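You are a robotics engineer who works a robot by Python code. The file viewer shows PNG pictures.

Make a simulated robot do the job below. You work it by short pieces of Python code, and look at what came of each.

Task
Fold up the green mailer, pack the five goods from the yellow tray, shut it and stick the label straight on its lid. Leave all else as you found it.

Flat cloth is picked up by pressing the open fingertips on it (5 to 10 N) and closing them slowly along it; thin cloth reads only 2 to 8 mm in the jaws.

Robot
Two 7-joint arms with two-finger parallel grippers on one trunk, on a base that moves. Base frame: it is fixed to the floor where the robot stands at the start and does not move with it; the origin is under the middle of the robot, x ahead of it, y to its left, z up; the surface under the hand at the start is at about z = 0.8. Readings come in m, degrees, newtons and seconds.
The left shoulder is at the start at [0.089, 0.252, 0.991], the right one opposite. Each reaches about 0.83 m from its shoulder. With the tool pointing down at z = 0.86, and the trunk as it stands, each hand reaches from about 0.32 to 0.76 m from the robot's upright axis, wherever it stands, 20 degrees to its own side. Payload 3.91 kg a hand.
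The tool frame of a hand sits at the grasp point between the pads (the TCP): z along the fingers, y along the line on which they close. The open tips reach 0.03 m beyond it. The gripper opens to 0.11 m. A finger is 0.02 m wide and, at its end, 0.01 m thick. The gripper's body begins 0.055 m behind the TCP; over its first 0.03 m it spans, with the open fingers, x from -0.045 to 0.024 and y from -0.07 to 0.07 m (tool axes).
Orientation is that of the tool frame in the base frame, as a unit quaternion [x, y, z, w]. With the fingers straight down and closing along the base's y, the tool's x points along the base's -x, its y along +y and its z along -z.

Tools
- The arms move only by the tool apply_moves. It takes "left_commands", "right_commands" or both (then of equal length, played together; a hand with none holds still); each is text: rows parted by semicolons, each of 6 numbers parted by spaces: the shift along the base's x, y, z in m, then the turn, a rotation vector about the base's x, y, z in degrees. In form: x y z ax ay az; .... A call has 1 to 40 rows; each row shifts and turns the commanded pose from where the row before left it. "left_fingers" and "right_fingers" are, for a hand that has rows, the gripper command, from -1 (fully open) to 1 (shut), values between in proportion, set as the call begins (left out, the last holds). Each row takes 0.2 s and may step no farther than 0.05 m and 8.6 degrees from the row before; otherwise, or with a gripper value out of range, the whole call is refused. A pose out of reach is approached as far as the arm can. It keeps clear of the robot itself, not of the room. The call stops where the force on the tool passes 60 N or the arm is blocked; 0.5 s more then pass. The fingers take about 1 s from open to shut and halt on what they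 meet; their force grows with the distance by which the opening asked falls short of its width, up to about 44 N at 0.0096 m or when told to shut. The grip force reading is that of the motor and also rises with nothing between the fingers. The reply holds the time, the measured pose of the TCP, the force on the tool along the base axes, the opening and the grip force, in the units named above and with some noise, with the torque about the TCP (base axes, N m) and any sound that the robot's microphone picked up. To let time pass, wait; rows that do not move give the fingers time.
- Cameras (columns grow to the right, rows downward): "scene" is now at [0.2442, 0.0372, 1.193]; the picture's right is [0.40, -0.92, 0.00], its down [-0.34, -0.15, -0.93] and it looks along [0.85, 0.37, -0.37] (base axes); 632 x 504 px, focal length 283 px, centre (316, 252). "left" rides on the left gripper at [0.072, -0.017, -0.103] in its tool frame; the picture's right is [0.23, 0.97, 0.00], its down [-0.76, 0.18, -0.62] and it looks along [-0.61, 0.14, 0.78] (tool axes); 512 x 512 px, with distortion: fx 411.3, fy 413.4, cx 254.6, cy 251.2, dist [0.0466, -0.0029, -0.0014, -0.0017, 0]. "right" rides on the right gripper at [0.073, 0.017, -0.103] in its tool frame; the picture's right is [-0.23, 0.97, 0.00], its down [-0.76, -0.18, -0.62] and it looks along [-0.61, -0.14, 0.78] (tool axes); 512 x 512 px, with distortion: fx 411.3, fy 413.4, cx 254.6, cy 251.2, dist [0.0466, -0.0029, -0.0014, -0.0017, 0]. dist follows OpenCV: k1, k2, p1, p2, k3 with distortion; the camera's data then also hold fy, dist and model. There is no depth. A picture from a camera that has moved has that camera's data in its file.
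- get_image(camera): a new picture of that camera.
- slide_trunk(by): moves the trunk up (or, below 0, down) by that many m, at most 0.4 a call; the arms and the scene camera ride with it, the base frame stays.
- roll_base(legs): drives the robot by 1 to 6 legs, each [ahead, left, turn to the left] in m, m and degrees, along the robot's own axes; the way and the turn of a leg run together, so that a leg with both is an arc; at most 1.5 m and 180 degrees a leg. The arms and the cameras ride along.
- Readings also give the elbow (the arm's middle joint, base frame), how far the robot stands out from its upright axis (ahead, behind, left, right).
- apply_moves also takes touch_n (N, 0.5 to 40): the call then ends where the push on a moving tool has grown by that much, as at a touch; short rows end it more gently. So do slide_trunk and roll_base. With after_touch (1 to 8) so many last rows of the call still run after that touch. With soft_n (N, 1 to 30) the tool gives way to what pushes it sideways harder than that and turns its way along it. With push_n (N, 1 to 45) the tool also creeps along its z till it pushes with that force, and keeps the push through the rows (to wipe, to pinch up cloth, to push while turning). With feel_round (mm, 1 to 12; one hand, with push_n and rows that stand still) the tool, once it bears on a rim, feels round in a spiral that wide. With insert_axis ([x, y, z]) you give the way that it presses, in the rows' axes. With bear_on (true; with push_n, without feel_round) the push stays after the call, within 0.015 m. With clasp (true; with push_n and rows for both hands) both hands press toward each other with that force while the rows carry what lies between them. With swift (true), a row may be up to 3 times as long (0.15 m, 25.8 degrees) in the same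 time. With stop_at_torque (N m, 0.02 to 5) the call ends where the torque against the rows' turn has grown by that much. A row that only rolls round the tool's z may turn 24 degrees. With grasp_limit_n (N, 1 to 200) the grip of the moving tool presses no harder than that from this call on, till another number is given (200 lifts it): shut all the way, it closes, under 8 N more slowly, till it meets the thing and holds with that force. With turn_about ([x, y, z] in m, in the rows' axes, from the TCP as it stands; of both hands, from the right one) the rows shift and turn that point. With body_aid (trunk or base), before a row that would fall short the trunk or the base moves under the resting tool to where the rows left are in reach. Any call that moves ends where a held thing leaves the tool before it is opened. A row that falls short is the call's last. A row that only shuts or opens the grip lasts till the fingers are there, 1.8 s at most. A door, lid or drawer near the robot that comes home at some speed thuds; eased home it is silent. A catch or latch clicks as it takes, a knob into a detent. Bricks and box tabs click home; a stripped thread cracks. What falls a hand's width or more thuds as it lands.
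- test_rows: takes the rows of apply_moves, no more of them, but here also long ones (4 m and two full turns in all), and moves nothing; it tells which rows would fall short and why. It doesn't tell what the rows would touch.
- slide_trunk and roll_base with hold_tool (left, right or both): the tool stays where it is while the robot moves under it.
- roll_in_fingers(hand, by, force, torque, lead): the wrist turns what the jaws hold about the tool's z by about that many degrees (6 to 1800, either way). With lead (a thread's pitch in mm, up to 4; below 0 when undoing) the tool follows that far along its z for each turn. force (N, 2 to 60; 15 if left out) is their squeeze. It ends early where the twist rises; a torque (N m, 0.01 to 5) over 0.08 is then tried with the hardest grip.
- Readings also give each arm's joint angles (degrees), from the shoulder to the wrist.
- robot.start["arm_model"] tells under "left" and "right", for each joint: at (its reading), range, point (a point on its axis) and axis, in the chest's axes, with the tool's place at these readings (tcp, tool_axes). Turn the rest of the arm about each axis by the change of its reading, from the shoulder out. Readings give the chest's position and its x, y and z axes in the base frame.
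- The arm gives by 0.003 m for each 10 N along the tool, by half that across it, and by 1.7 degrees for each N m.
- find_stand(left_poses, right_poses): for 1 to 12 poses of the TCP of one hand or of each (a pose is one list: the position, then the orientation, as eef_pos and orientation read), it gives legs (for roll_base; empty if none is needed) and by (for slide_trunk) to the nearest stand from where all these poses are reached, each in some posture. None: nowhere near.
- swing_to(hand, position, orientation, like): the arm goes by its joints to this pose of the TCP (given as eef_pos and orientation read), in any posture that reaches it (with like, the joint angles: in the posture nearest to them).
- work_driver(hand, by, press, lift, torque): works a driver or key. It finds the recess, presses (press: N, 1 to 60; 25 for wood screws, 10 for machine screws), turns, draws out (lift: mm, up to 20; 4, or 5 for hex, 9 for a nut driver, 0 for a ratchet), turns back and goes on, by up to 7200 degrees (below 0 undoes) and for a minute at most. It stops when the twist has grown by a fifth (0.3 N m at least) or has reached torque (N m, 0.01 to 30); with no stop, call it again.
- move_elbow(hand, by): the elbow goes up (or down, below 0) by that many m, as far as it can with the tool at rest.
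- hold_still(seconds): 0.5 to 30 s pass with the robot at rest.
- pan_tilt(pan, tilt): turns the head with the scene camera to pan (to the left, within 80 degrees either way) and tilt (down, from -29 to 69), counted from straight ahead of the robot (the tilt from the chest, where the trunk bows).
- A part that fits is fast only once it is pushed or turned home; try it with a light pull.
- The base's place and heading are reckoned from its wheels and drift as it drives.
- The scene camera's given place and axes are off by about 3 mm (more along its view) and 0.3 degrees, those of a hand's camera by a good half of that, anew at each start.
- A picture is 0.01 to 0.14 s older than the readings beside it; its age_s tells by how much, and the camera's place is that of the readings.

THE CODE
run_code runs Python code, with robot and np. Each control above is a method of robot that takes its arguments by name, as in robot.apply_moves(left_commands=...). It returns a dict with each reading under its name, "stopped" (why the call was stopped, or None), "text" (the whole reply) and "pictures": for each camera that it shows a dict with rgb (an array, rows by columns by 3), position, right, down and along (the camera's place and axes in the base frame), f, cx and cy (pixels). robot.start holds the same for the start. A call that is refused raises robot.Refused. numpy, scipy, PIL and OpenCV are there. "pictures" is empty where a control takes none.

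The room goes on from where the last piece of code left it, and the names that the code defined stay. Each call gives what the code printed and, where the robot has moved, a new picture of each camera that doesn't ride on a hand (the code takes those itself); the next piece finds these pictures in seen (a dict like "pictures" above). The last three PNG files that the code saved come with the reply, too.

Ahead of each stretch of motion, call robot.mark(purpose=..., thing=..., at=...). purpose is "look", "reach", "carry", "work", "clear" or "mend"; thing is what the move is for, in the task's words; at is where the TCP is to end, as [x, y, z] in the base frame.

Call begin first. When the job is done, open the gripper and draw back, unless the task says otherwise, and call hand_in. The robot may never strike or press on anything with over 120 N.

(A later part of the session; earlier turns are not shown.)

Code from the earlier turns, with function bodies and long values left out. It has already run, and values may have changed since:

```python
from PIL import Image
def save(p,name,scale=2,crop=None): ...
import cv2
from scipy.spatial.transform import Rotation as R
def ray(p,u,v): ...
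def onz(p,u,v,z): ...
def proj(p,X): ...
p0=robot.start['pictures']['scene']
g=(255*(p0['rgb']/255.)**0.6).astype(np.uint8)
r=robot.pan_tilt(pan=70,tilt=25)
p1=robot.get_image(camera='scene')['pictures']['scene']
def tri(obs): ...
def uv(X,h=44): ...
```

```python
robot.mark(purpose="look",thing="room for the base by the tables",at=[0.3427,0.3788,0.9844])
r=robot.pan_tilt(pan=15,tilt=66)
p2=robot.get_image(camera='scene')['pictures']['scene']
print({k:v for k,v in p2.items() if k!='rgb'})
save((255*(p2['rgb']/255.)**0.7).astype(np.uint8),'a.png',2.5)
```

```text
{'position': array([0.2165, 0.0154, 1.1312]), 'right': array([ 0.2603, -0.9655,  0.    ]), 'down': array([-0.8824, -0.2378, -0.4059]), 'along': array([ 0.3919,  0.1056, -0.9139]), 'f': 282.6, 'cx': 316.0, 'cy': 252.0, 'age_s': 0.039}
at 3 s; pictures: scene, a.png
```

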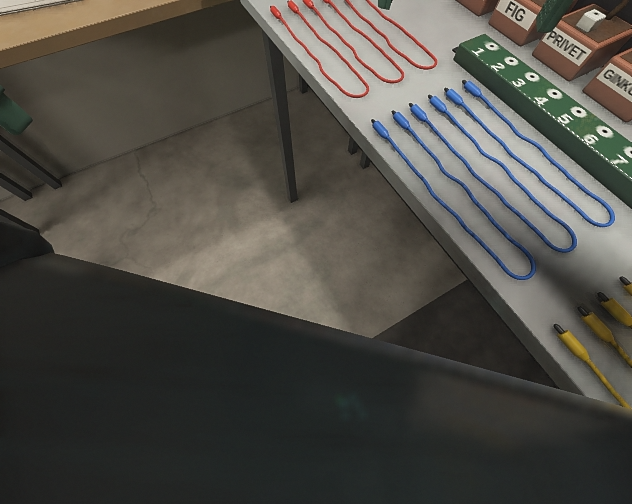

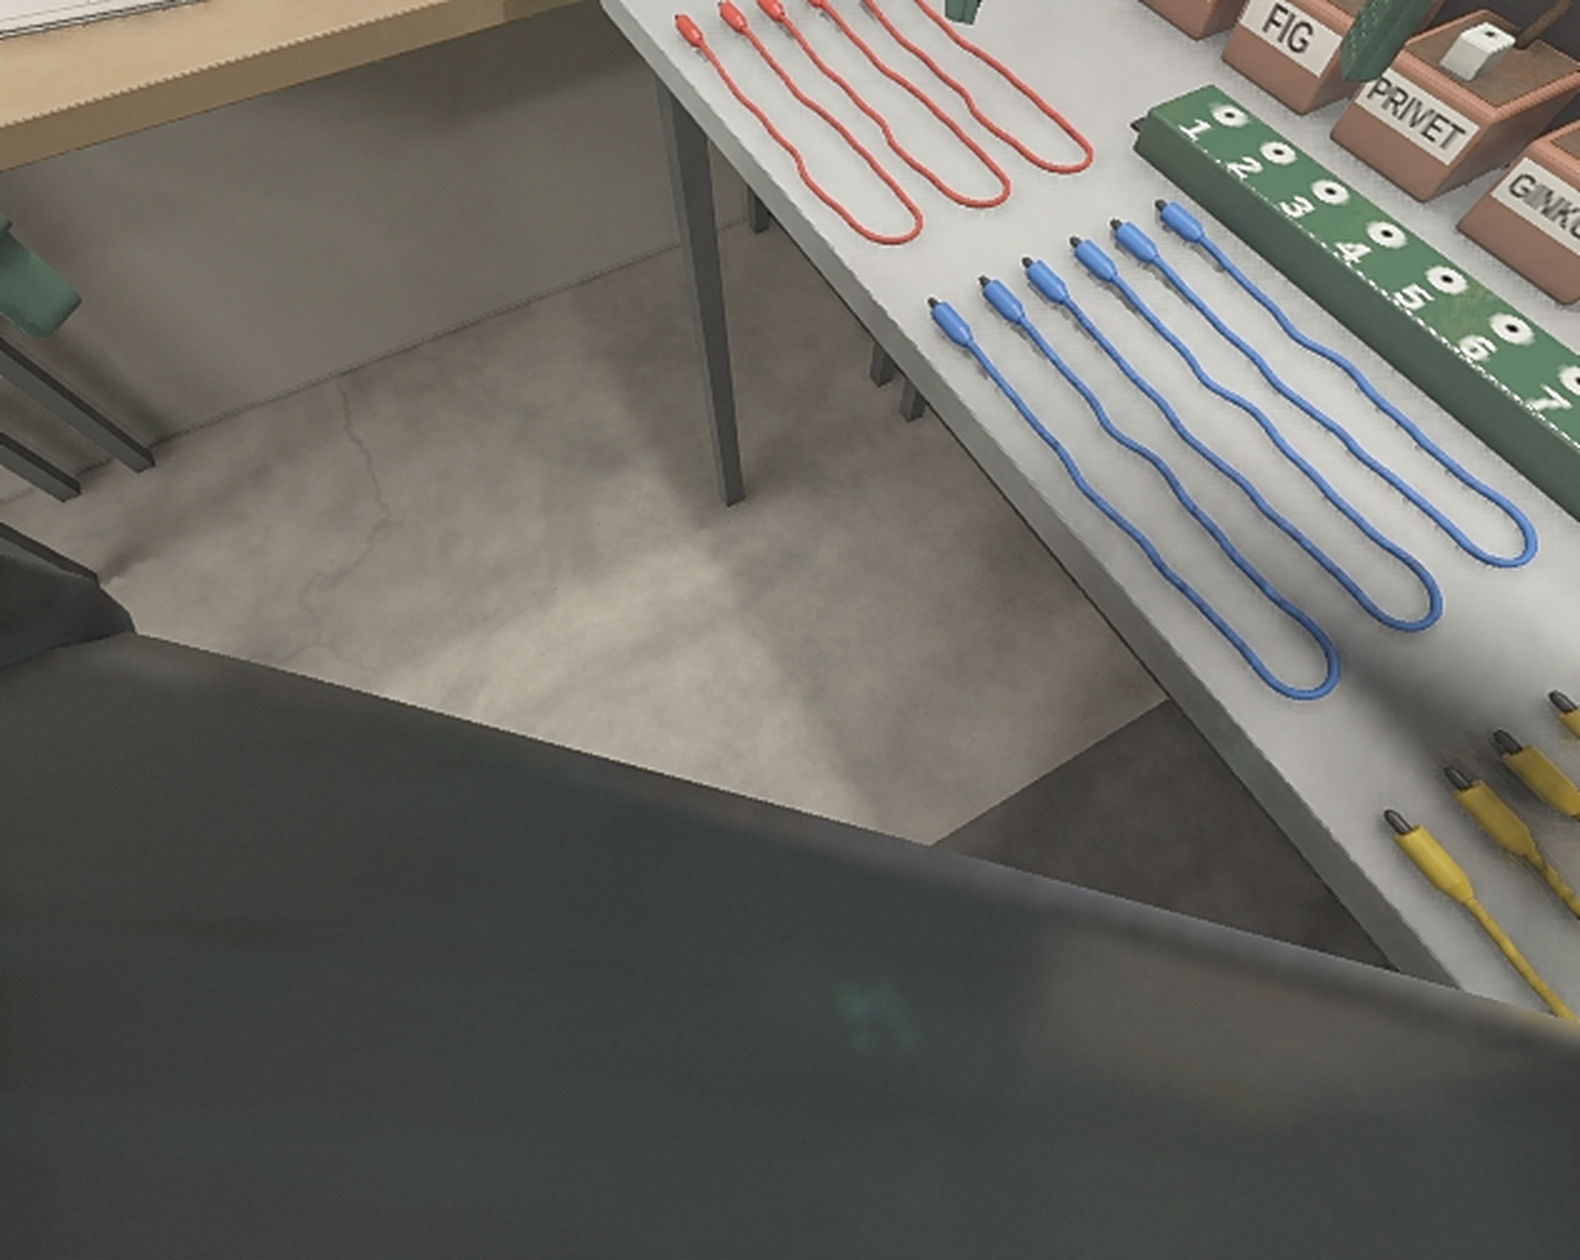

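```python
def show(r,keys=None):
    for k in ['stopped','t','left_eef_pos','left_orientation','left_contact_force','left_gripper_width','left_elbow','left_joint angles','right_eef_pos','right_orientation','right_contact_force','right_gripper_width','right_elbow','right_joint angles','trunk travel left (down, up)','robot x, y, heading','stands out','chest position','chest axes']:
        if k in r: print(k,r[k])
robot.mark(purpose="reach",thing="green mailer",at=[0.4983,-0.024,1.237])
r=robot.slide_trunk(by=0.2)
print(r['text'])
```

```text
t: 6.3
left_eef_pos: [0.3442, 0.3781, 1.1823]
left_orientation: [-0.001, 1.0, -0.001, -0.001]
left_contact_force: [0.2, 0.0, 0.0]
left_ft_torque: [0.02, -0.02, -0.01]
left_gripper_width: 0.1099
left_finger_force: 0.1
left_joint angles: [15.8, 114.9, 25.6, 120.8, -58.5, 93.2, -141.6]
left_elbow: [0.0888, 0.5505, 1.337]
right_eef_pos: [0.4979, -0.024, 1.2355]
right_orientation: [0.0, 1.0, 0.0, -0.001]
right_contact_force: [-0.6, 0.1, 0.0]
right_ft_torque: [-0.01, -0.02, 0.01]
right_gripper_width: 0.1101
right_finger_force: 0.0
right_joint angles: [127.0, 7.8, -71.3, 70.7, -80.5, 114.6, -112.3]
right_elbow: [0.3664, -0.2719, 1.2923]
trunk travel left (down, up): [-0.45, 0.064]
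robot x, y, heading: [-0.0025, -0.0018, -0.2]
stands out: [0.547, 0.28, 0.629, 0.345]
chest position: [0.03, -0.0001, 1.1989]
chest axes: [[0.9349, -0.0001, -0.3548], [0.0, 1.0, -0.0002], [0.3548, 0.0001, 0.9349]]
head pan, tilt: [15.1, 66.1]
at 6 s; pictures: scene
```

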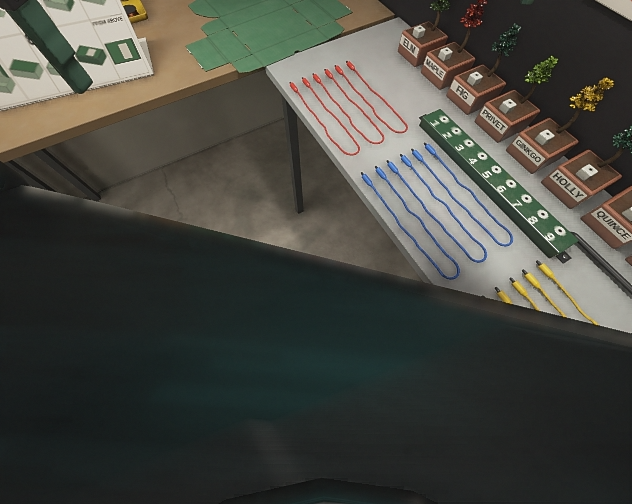

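```python
robot.mark(purpose="look",thing="green mailer and its card",at=[0.4983,-0.024,1.237])
r=robot.pan_tilt(pan=32,tilt=36)
def grab(c='scene',n=1):
    ps=[robot.get_image(camera=c)['pictures'][c] for i in range(n)]
    p=dict(ps[-1]); p['rgb']=np.mean([q['rgb'] for q in ps],0).round().astype(np.uint8); return p
p3=grab('scene',4)
print({k:v for k,v in p3.items() if k!='rgb'})
save(p3,'a.png',3)
```

```text
{'position': array([0.1591, 0.0463, 1.385 ]), 'right': array([ 0.5293, -0.8484,  0.    ]), 'down': array([-0.4999, -0.3119, -0.808 ]), 'along': array([ 0.6855,  0.4277, -0.5892]), 'f': 282.6, 'cx': 316.0, 'cy': 252.0, 'age_s': 0.047}
at 8 s; pictures: scene, a.png
```

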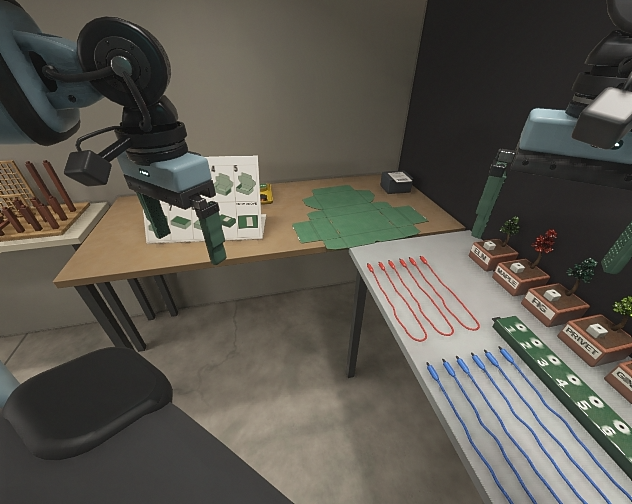

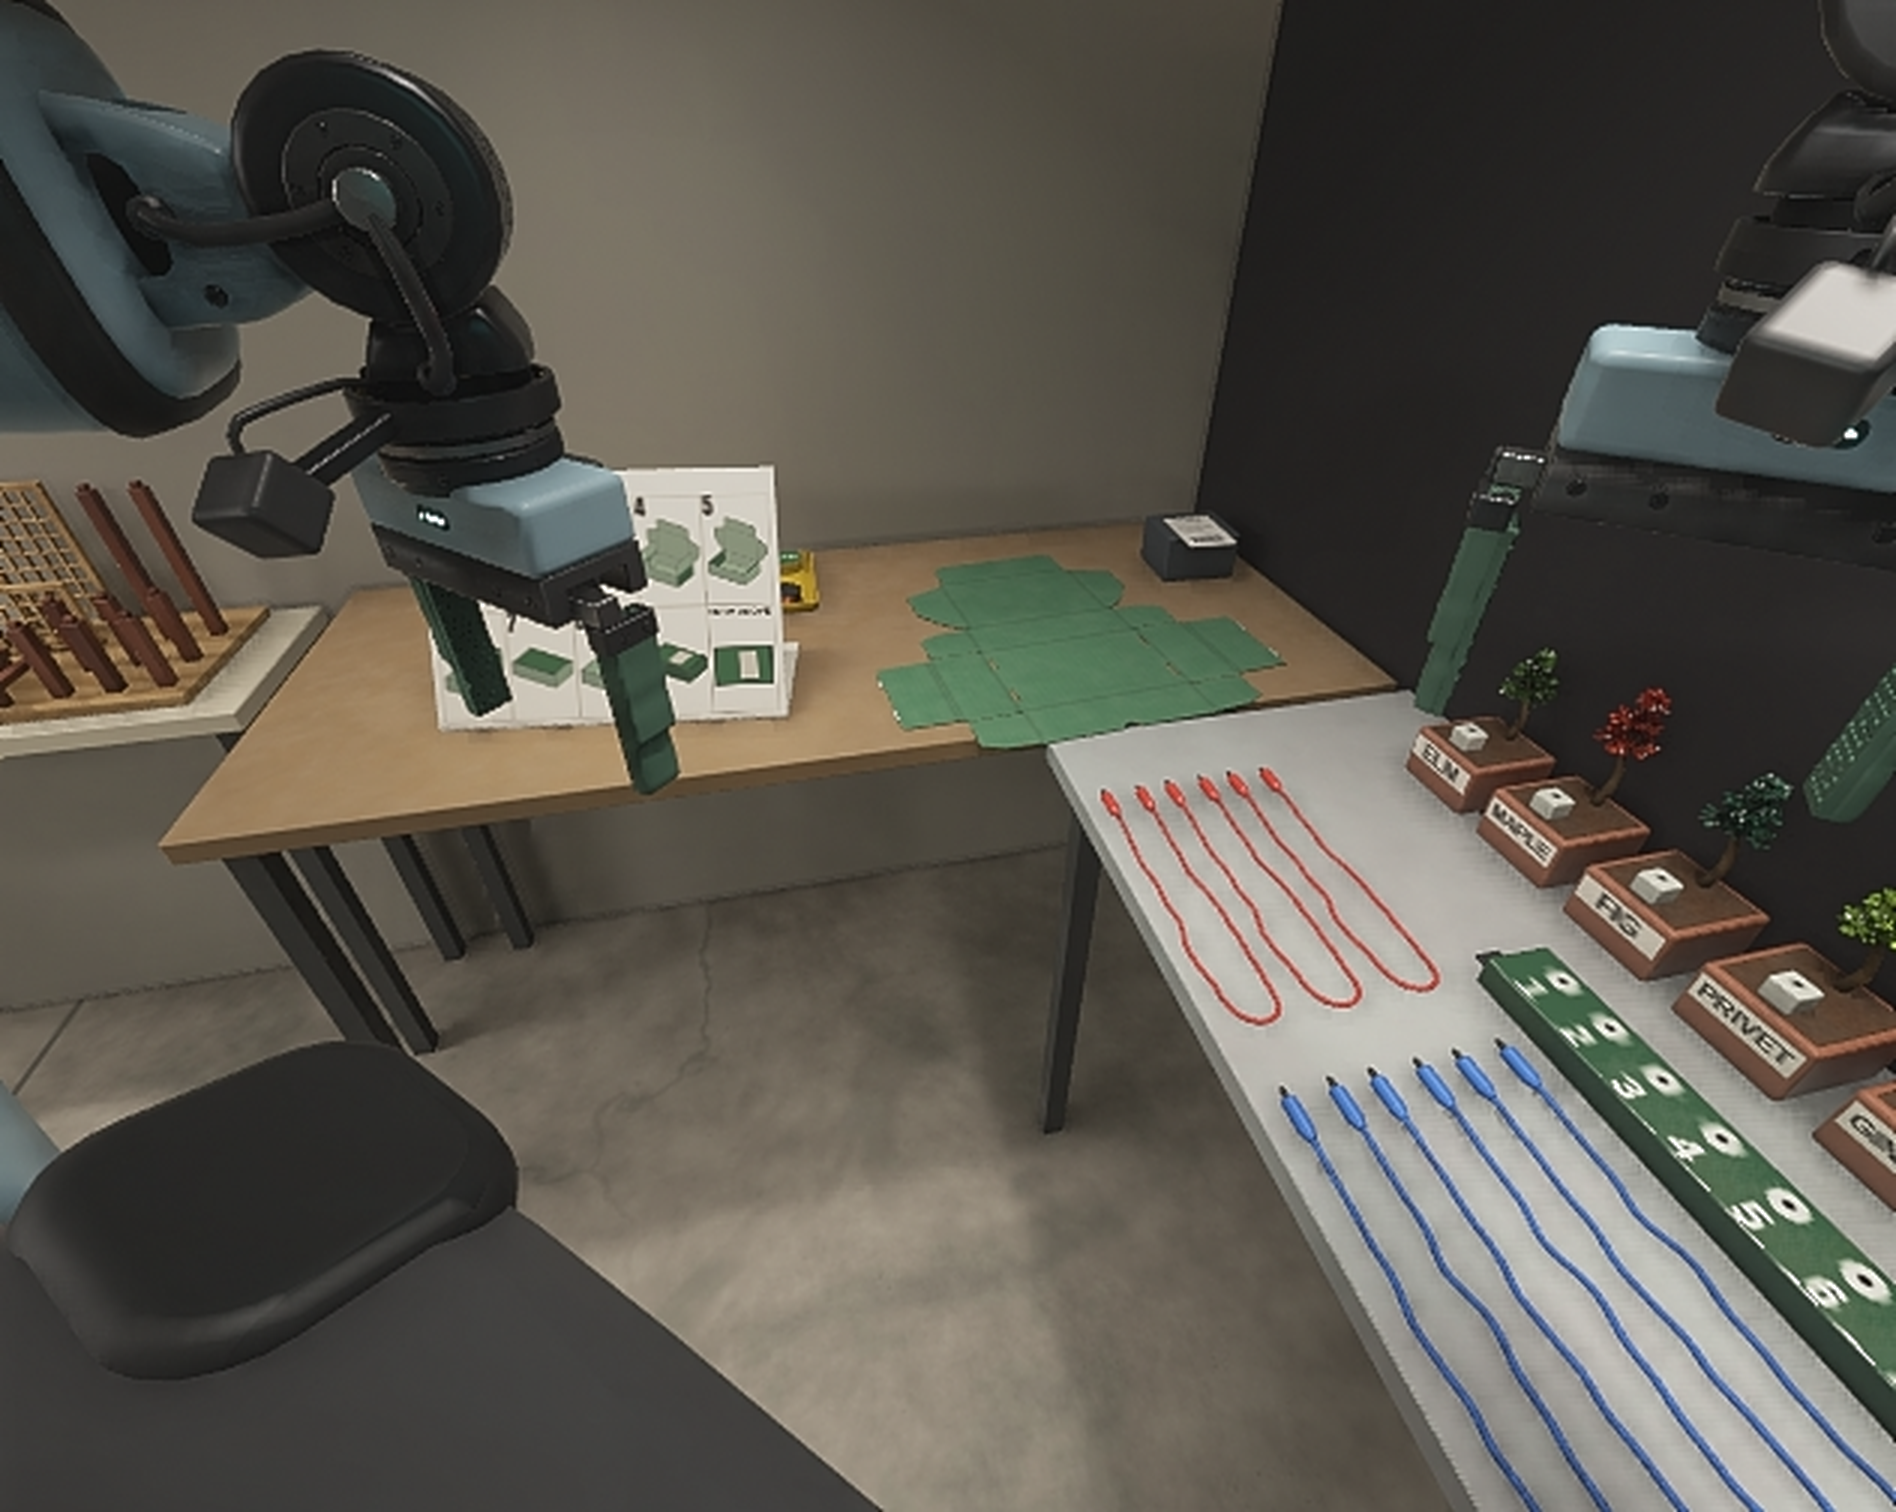

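```python
def b0(x,y): return (p0,220+x/8-0.5+0.5,190+y/8)
def b3(x,y): return (p3,x/3,y/3)
pts=dict(tabL1=[b0(119,568),b3(877,673)],tabL2=[b0(190,708),b3(903,730)],gc=[b0(658,714),b3(1049,745)],R=[b0(1338,478),b3(1286,663)],
 bl=[b0(447,497),b3(983,648)],fl=[b0(570,635),b3(1023,711)],fr=[b0(1075,537),b3(1183,682)],lab=[b0(980,320),b3(1163,580)],labt=[b0(1040,212),b3(1196,547)],
 card=[(p0,572/3,546/3),b3(774,465)],cardb=[(p0,585/3,831/3),b3(788,716)],cardf=[(p0,612/3,762/3),b3(798,645)],tray=[(p0,641/3,733/3),b3(818,608)],red=[(p0,972/3,877/3),b3(1104,790)],blue=[(p0,1241/3,1205/3),b3(1283,1088)])
for k,o in pts.items():
    X,e=tri(o); print(k,uv(X),np.array(e).ravel())
for n,(u,v) in dict(tl=(160,846),e=(975,740),tr=(1396,683),cl=(440,727),cr=(788,716),bkl=(352,590),bkr=(1143,522)).items(): print(n,uv(onz(p3,u/3,v/3,0.795)))
for n,(u,v) in dict(g1=(1049,745),g2=(1410,690),g3=(1480,1512)).items(): print(n,uv(onz(p3,u/3,v/3,0.78)))
save(p3,'a.png',10,(280,160,480,270))
```

```text
tabL1 [0.1906 1.1365 0.8008] [-0.1  0.1  0.1 -0. ]
tabL2 [0.2035 1.0021 0.7956] [-0.2  0.1  0.1 -0.1]
gc [0.3681 0.9295 0.7988] [-0.2  0.   0.1 -0. ]
R [0.7456 1.0467 0.8001] [-0. -0.  0. -0.]
bl [0.3464 1.1793 0.797 ] [ 0.5 -0.2 -0.5  0.2]
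fl [0.3558 1.0036 0.8013] [ 0.2 -0.1 -0.2  0.1]
fr [0.5926 1.0323 0.7973] [-1.4  0.1  1.3  0. ]
lab [0.6963 1.3431 0.7965] [-0.4  0.1  0.3 -0. ]
labt [0.7069 1.284  0.8757] [ 0.7 -0.1 -0.7  0.1]
card [0.0875 1.2086 1.0637] [ 0.  0. -0. -0.]
cardb [0.0658 1.0529 0.8017] [ 0.2 -0.1 -0.2  0.1]
cardf [0.0915 1.2291 0.8054] [-0.1  0.1  0.1 -0.1]
tray [0.1288 1.3706 0.7899] [ 0.4 -0.2 -0.3  0.2]
red [0.4005 0.8326 0.7999] [ 0. -0. -0.  0.]
blue [0.4009 0.4541 0.8071] [-0.2 -0.1  0.1  0.1]
tl [-0.5814  0.9533  0.795 ]
e [0.2849 0.9633 0.795 ]
tr [0.8674 0.975  0.795 ]
cl [-0.357   1.1289  0.795 ]
cr [0.0663 1.0639 0.795 ]
bkl [-0.6003  1.5836  0.795 ]
bkr [0.7658 1.5988 0.795 ]
g1 [0.3769 0.9545 0.78  ]
g2 [0.8946 0.9759 0.78  ]
g3 [0.3879 0.2138 0.78  ]
at 8 s; pictures: a.png
```

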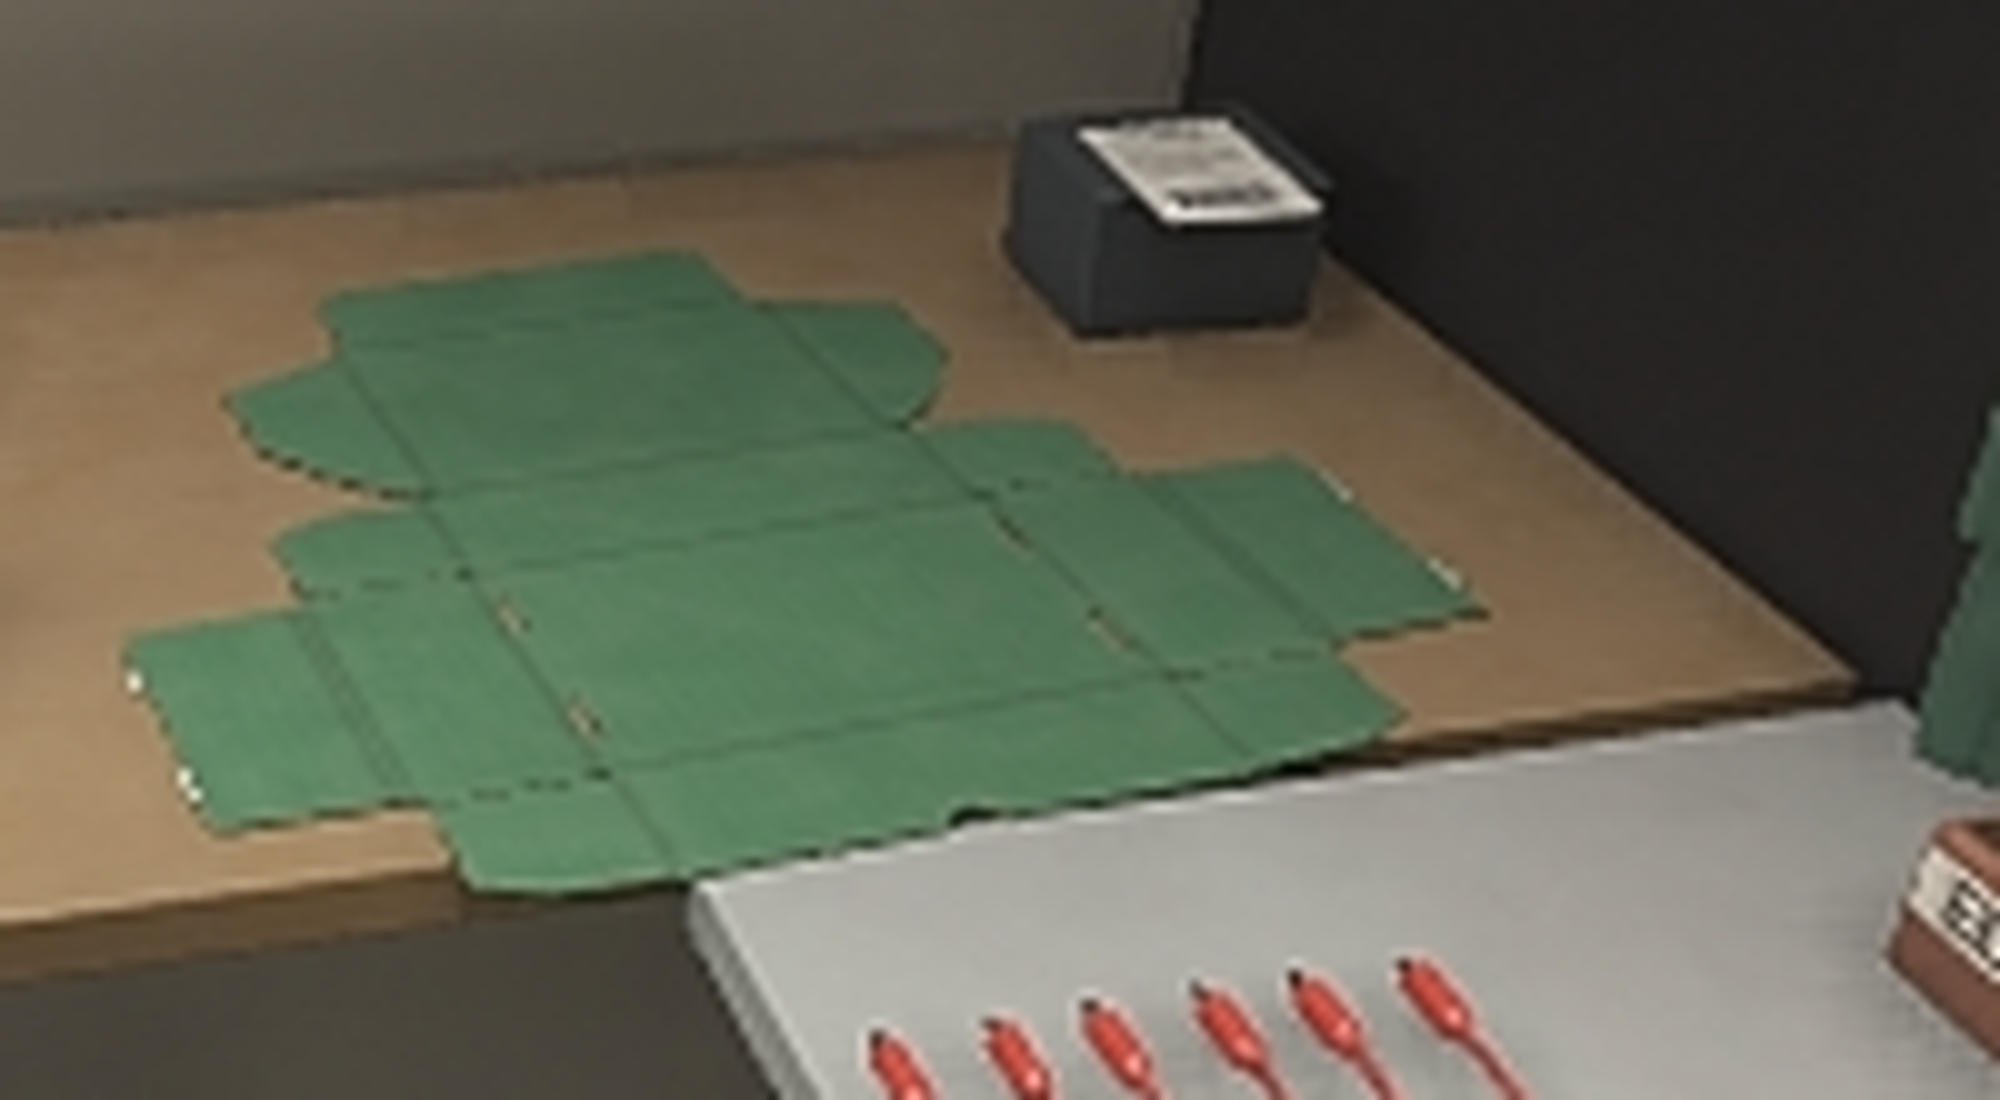

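```python
def uv(X,h=45):
    X=np.asarray(X,float);a=np.radians(h);return np.stack([X[...,0]*np.sin(a)-X[...,1]*np.cos(a),X[...,0]*np.cos(a)+X[...,1]*np.sin(a),X[...,2]],-1)
def xy(U,h=45):
    U=np.asarray(U,float);a=np.radians(h);return np.stack([U[...,0]*np.sin(a)+U[...,1]*np.cos(a),-U[...,0]*np.cos(a)+U[...,1]*np.sin(a),U[...,2]],-1)
robot.mark(purpose="reach",thing="green mailer",at=[0.972,0.379,1.236])
r=robot.roll_base(legs=[[0.475,0.405,0]])
show(r)
r=robot.pan_tilt(pan=12,tilt=42)
p4=grab('scene',4)
print({k:v for k,v in p4.items() if k!='rgb'})
save(p4,'a.png',3)
l4=grab('left',2); r4=grab('right',2)
save(np.hstack([l4['rgb'][::-1,::-1],r4['rgb'][::-1,::-1]]),'b.png',1.8)
```

```text
stopped None
t 12.1
left_eef_pos [0.8471, 0.7837, 1.1834]
left_orientation [0.013, 1.0, 0.0, 0.001]
left_contact_force [-0.8, -1.4, -0.1]
left_gripper_width 0.1099
left_elbow [0.595, 0.9625, 1.3409]
left_joint angles [15.9, 114.9, 25.7, 120.8, -58.5, 93.1, -141.5]
right_eef_pos [0.9905, 0.3775, 1.2368]
right_orientation [0.012, 1.0, 0.001, 0.001]
right_contact_force [-0.4, -0.7, -0.1]
right_gripper_width 0.1101
right_elbow [0.8518, 0.1346, 1.2954]
right_joint angles [127.2, 7.8, -71.2, 70.7, -80.6, 114.7, -112.3]
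trunk travel left (down, up) [-0.449, 0.065]
robot x, y, heading [0.4956, 0.4155, -1.7]
stands out [0.545, 0.28, 0.628, 0.345]
chest position [0.5223, 0.4131, 1.1983]
chest axes [[0.9349, -0.0238, -0.354], [0.0256, 0.9997, 0.0004], [0.3539, -0.0094, 0.9352]]
{'position': array([0.6618, 0.428 , 1.3763]), 'right': array([ 0.182 , -0.9833,  0.    ]), 'down': array([-0.6571, -0.1216, -0.7439]), 'along': array([ 0.7315,  0.1354, -0.6683]), 'f': 282.6, 'cx': 316.0, 'cy': 252.0, 'age_s': 0.034}
at 13 s; pictures: scene, a.png, b.png
```

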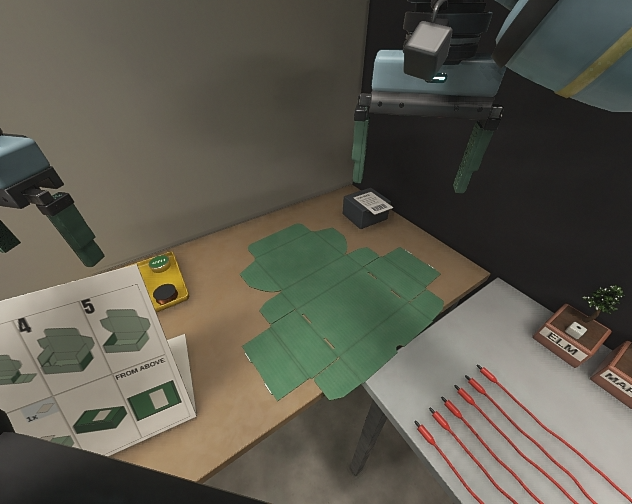

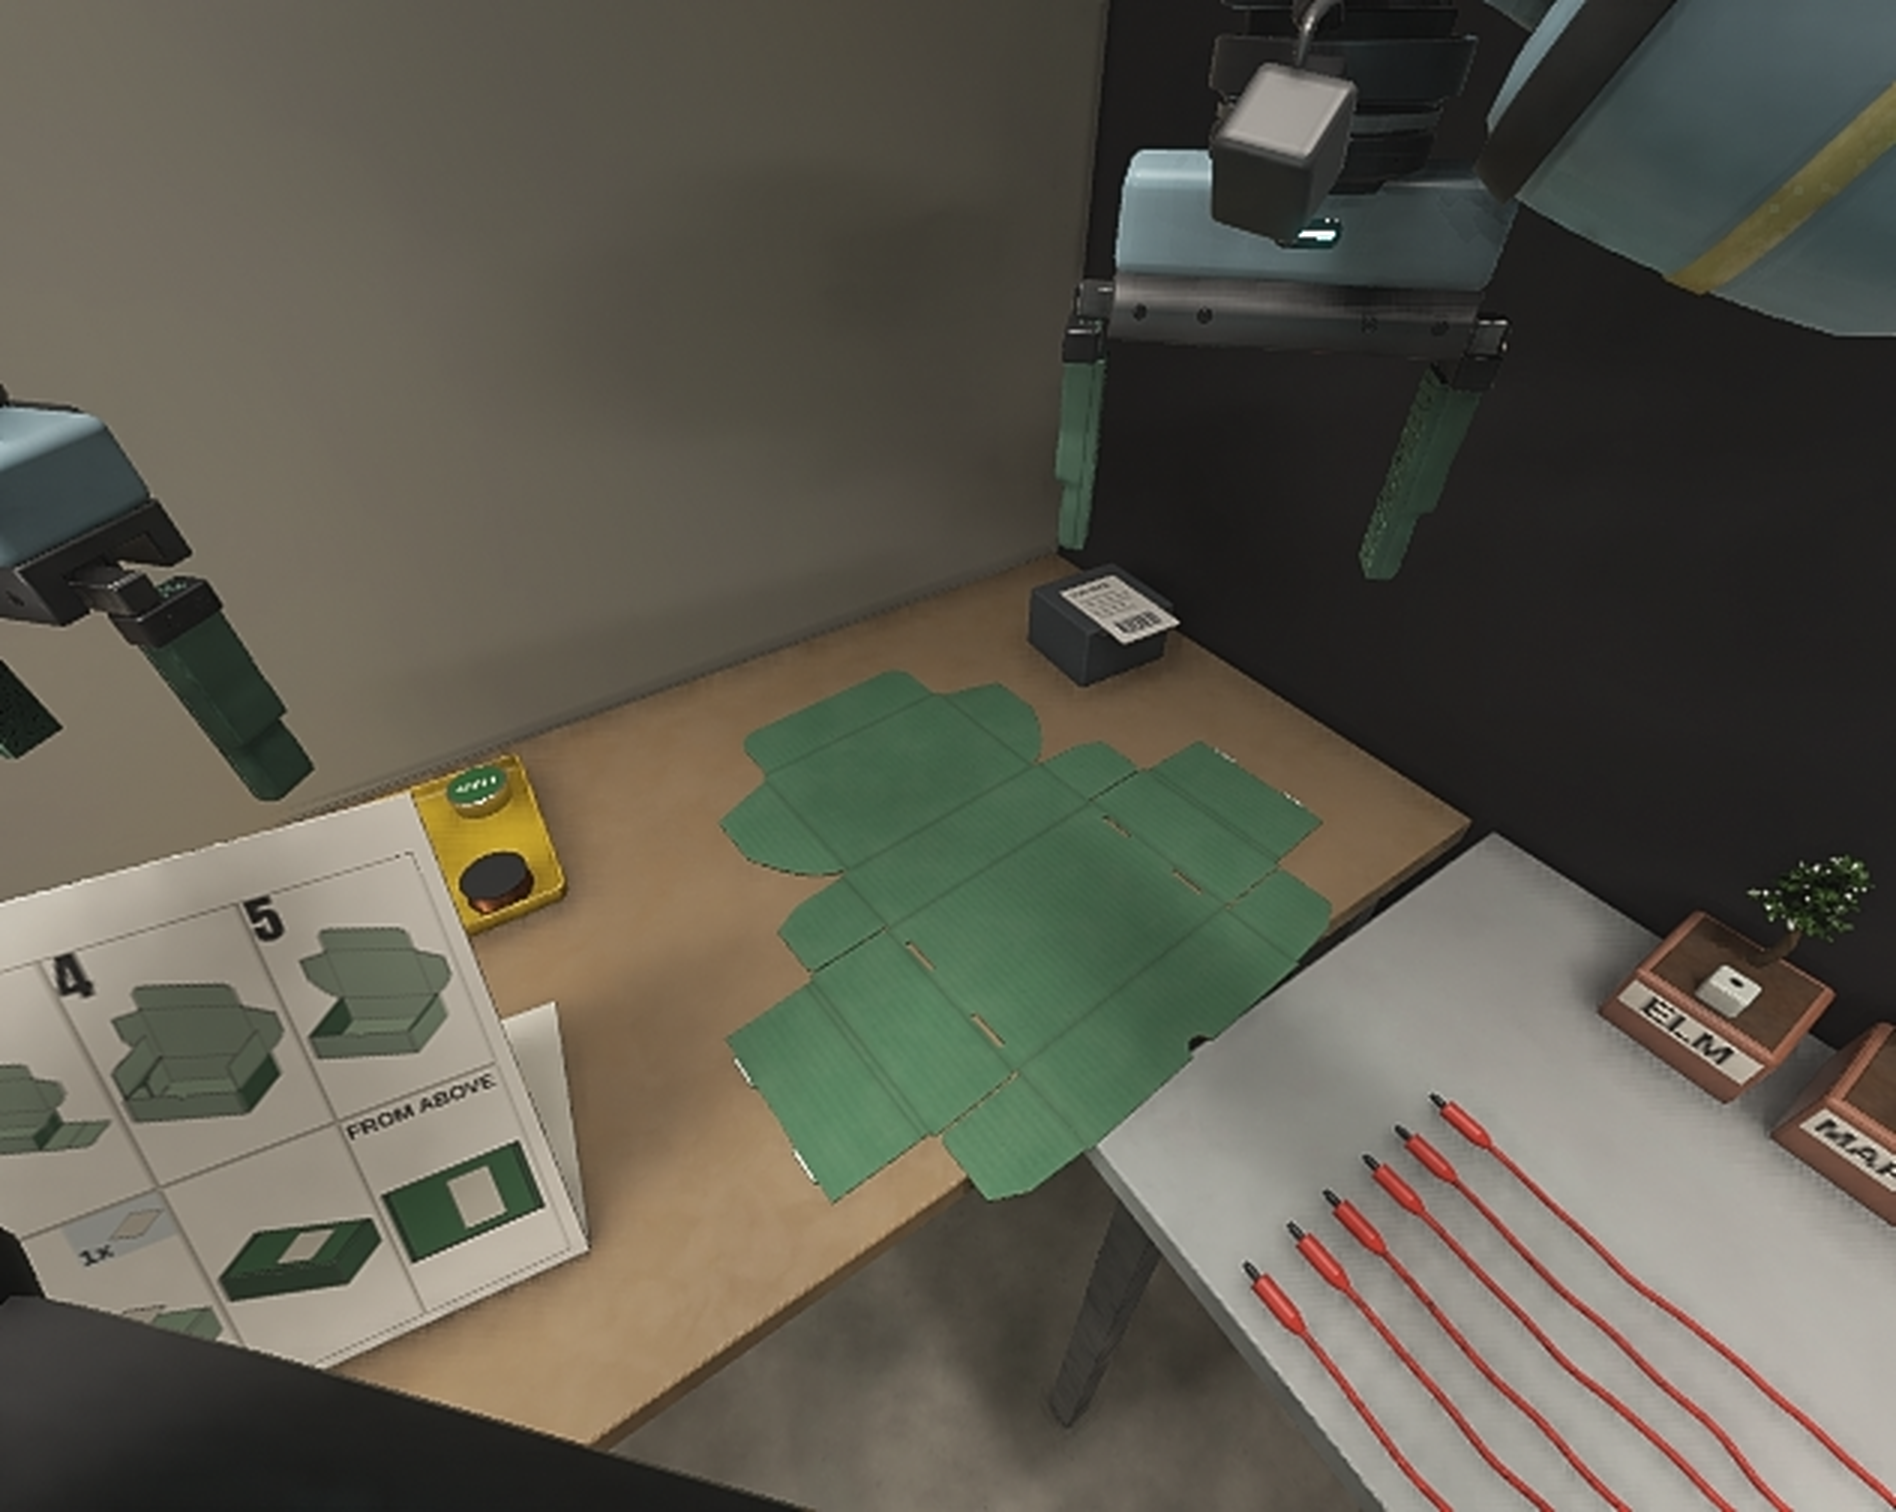

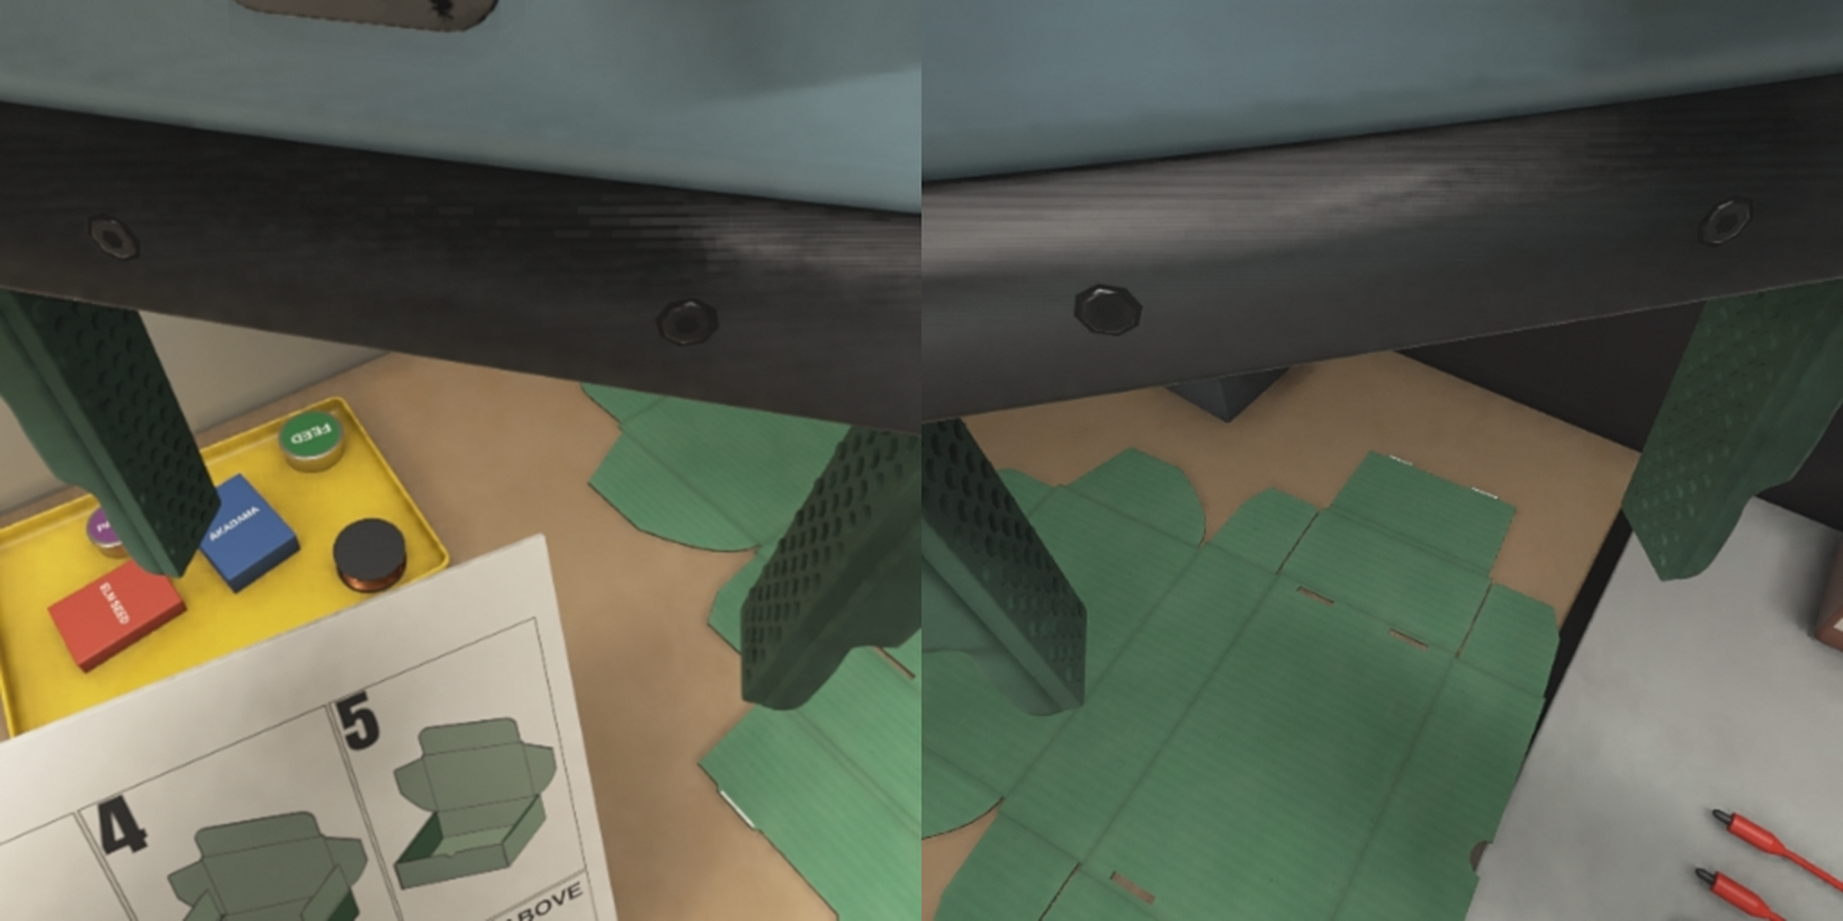

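```python
from PIL import ImageDraw
def ortho(p,z,u0,u1,v0,v1,res=0.0005,fr=None,grid=0.05,gamma=1.0):
    us=np.arange(u0,u1,res);vs=np.arange(v1,v0,-res)
    U,V=np.meshgrid(us,vs);P=np.stack([U,V,np.full_like(U,z)],-1).reshape(-1,3)
    P=xy(P) if fr is None else fr(P)
    X=P-np.array(p['position']);c=np.c_[X@p['right'],X@p['down'],X@p['along']]
    x=c[:,0]/c[:,2];y=c[:,1]/c[:,2]
    if p.get('dist') is not None:
        k1,k2,p1_,p2_,k3=p['dist'];r2=np.minimum(x*x+y*y,3);s=1+k1*r2+k2*r2*r2
        x,y=x*s+2*p1_*x*y+p2_*(r2+2*x*x),y*s+p1_*(r2+2*y*y)+2*p2_*x*y
    mx=(p['cx']+p['f']*x).reshape(U.shape).astype('f');my=(p['cy']+p.get('fy',p['f'])*y).reshape(U.shape).astype('f')
    mx[(c[:,2]<=0).reshape(U.shape)]=-10
    im=cv2.remap(p['rgb'],mx-PO,my-PO,cv2.INTER_CUBIC)
    im=(255*(im/255.)**gamma).astype(np.uint8)
    im=Image.fromarray(im)
    if grid:
        d=ImageDraw.Draw(im,'RGBA')
        for u in np.arange(np.ceil(u0/grid)*grid,u1,grid):
            d.line([((u-u0)/res,0),((u-u0)/res,im.height)],fill=(255,255,255,50));d.text(((u-u0)/res+2,2),'%.2f'%u,fill=(255,255,0,255))
        for v in np.arange(np.ceil(v0/grid)*grid,v1,grid):
            d.line([(0,(v1-v)/res),(im.width,(v1-v)/res)],fill=(255,255,255,50));d.text((2,(v1-v)/res+2),'%.2f'%v,fill=(255,255,0,255))
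    return im
PO=0.5
ortho(p4,0.80,0.1,0.9,0.85,1.6,gamma=0.8).save('a.png')
ortho(r4,0.80,0.25,0.9,0.85,1.5,gamma=0.7).save('b.png')
```

```text
at 13 s; pictures: a.png, b.png
```

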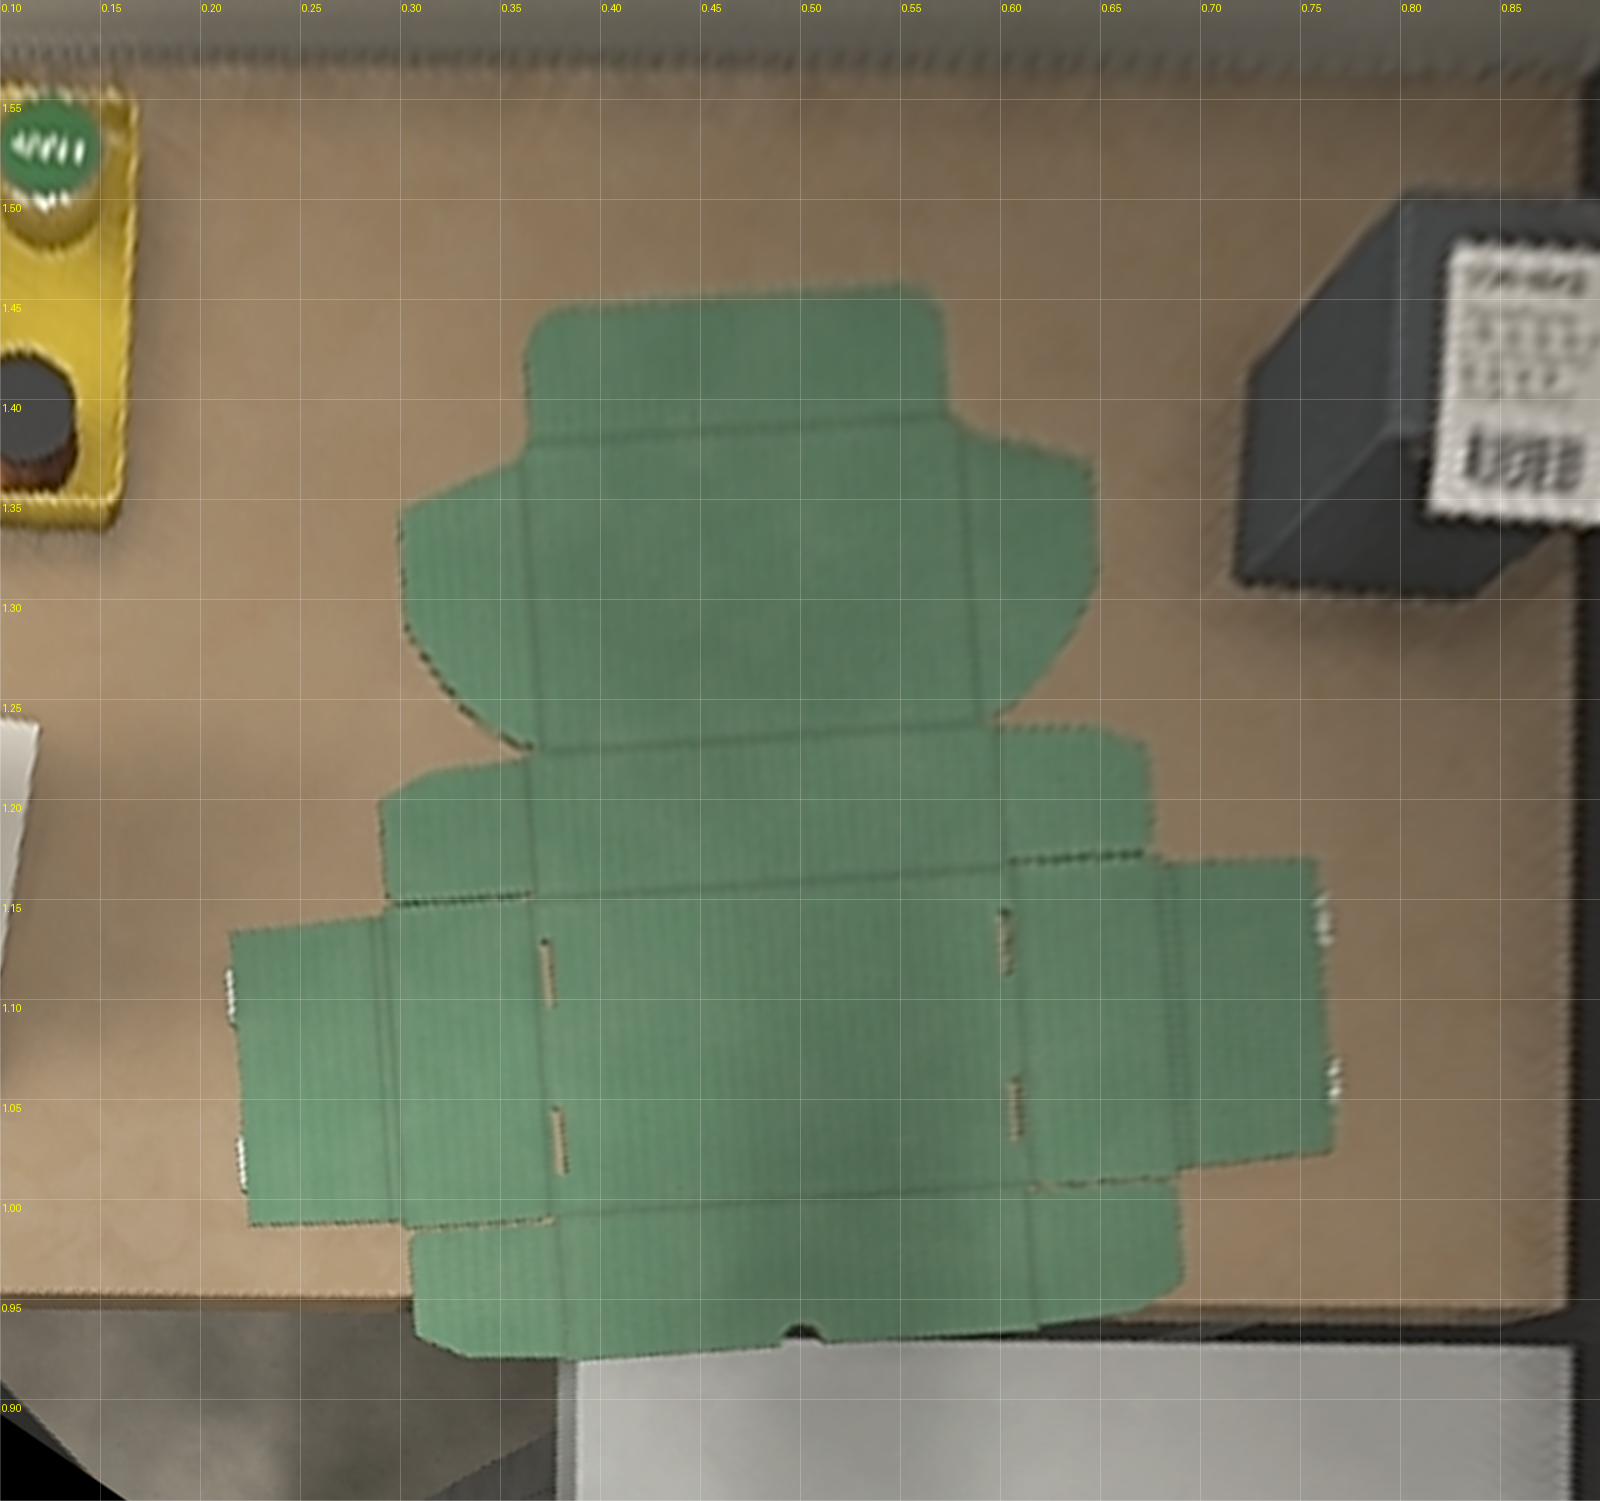

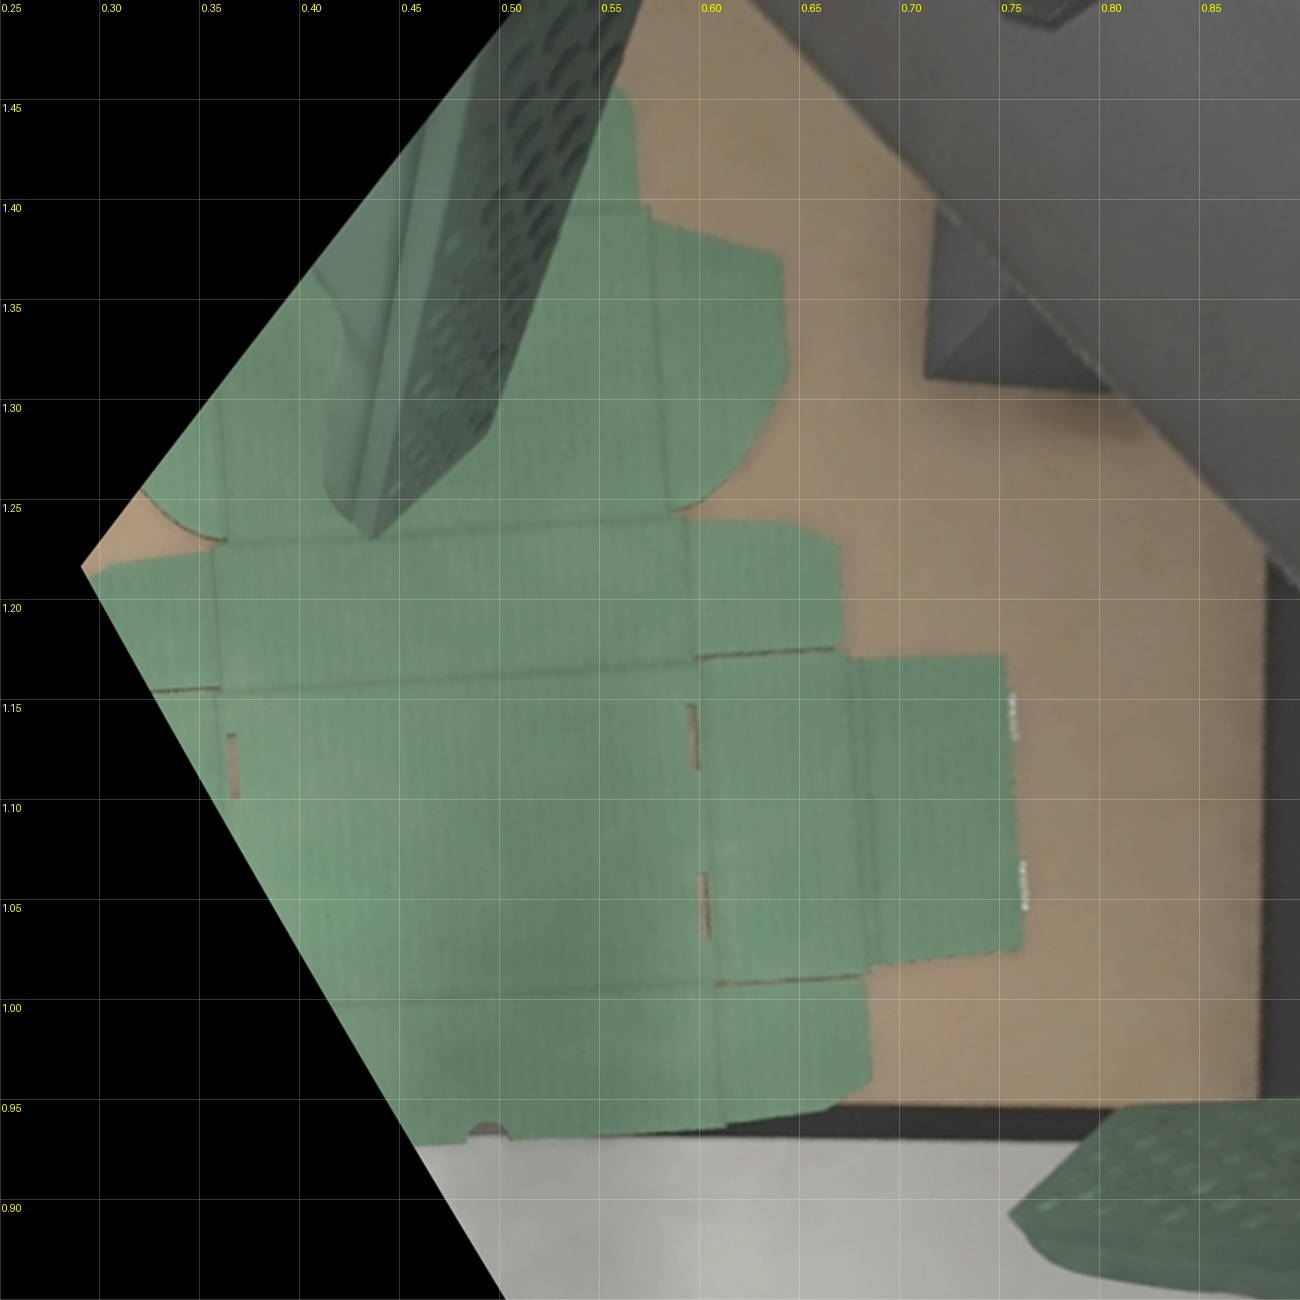

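```python
def mkframe(u,v,ang,z=0.0):
    # box frame -> base frame 4x4; ang ccw from table axes
    T=np.eye(4);T[:3,:3]=R.from_euler('z',ang-45,degrees=True).as_matrix();T[:3,3]=xy([u,v,z]);return T
def app(T,P): return np.asarray(P,float)@T[:3,:3].T+T[:3,3]
TB=mkframe(0.494,1.000,3.7)
ortho(p4,0.80,-0.3,0.3,-0.09,0.48,res=0.0003,fr=lambda P:app(TB,P),grid=0.02,gamma=0.8).save('a.png')
save(l4['rgb'][::-1,::-1],'b.png',5,(0,200,270,430))
save(p4,'c.png',12,(335,180,400,235))
```

```text
at 13 s; pictures: a.png, b.png, c.png
```

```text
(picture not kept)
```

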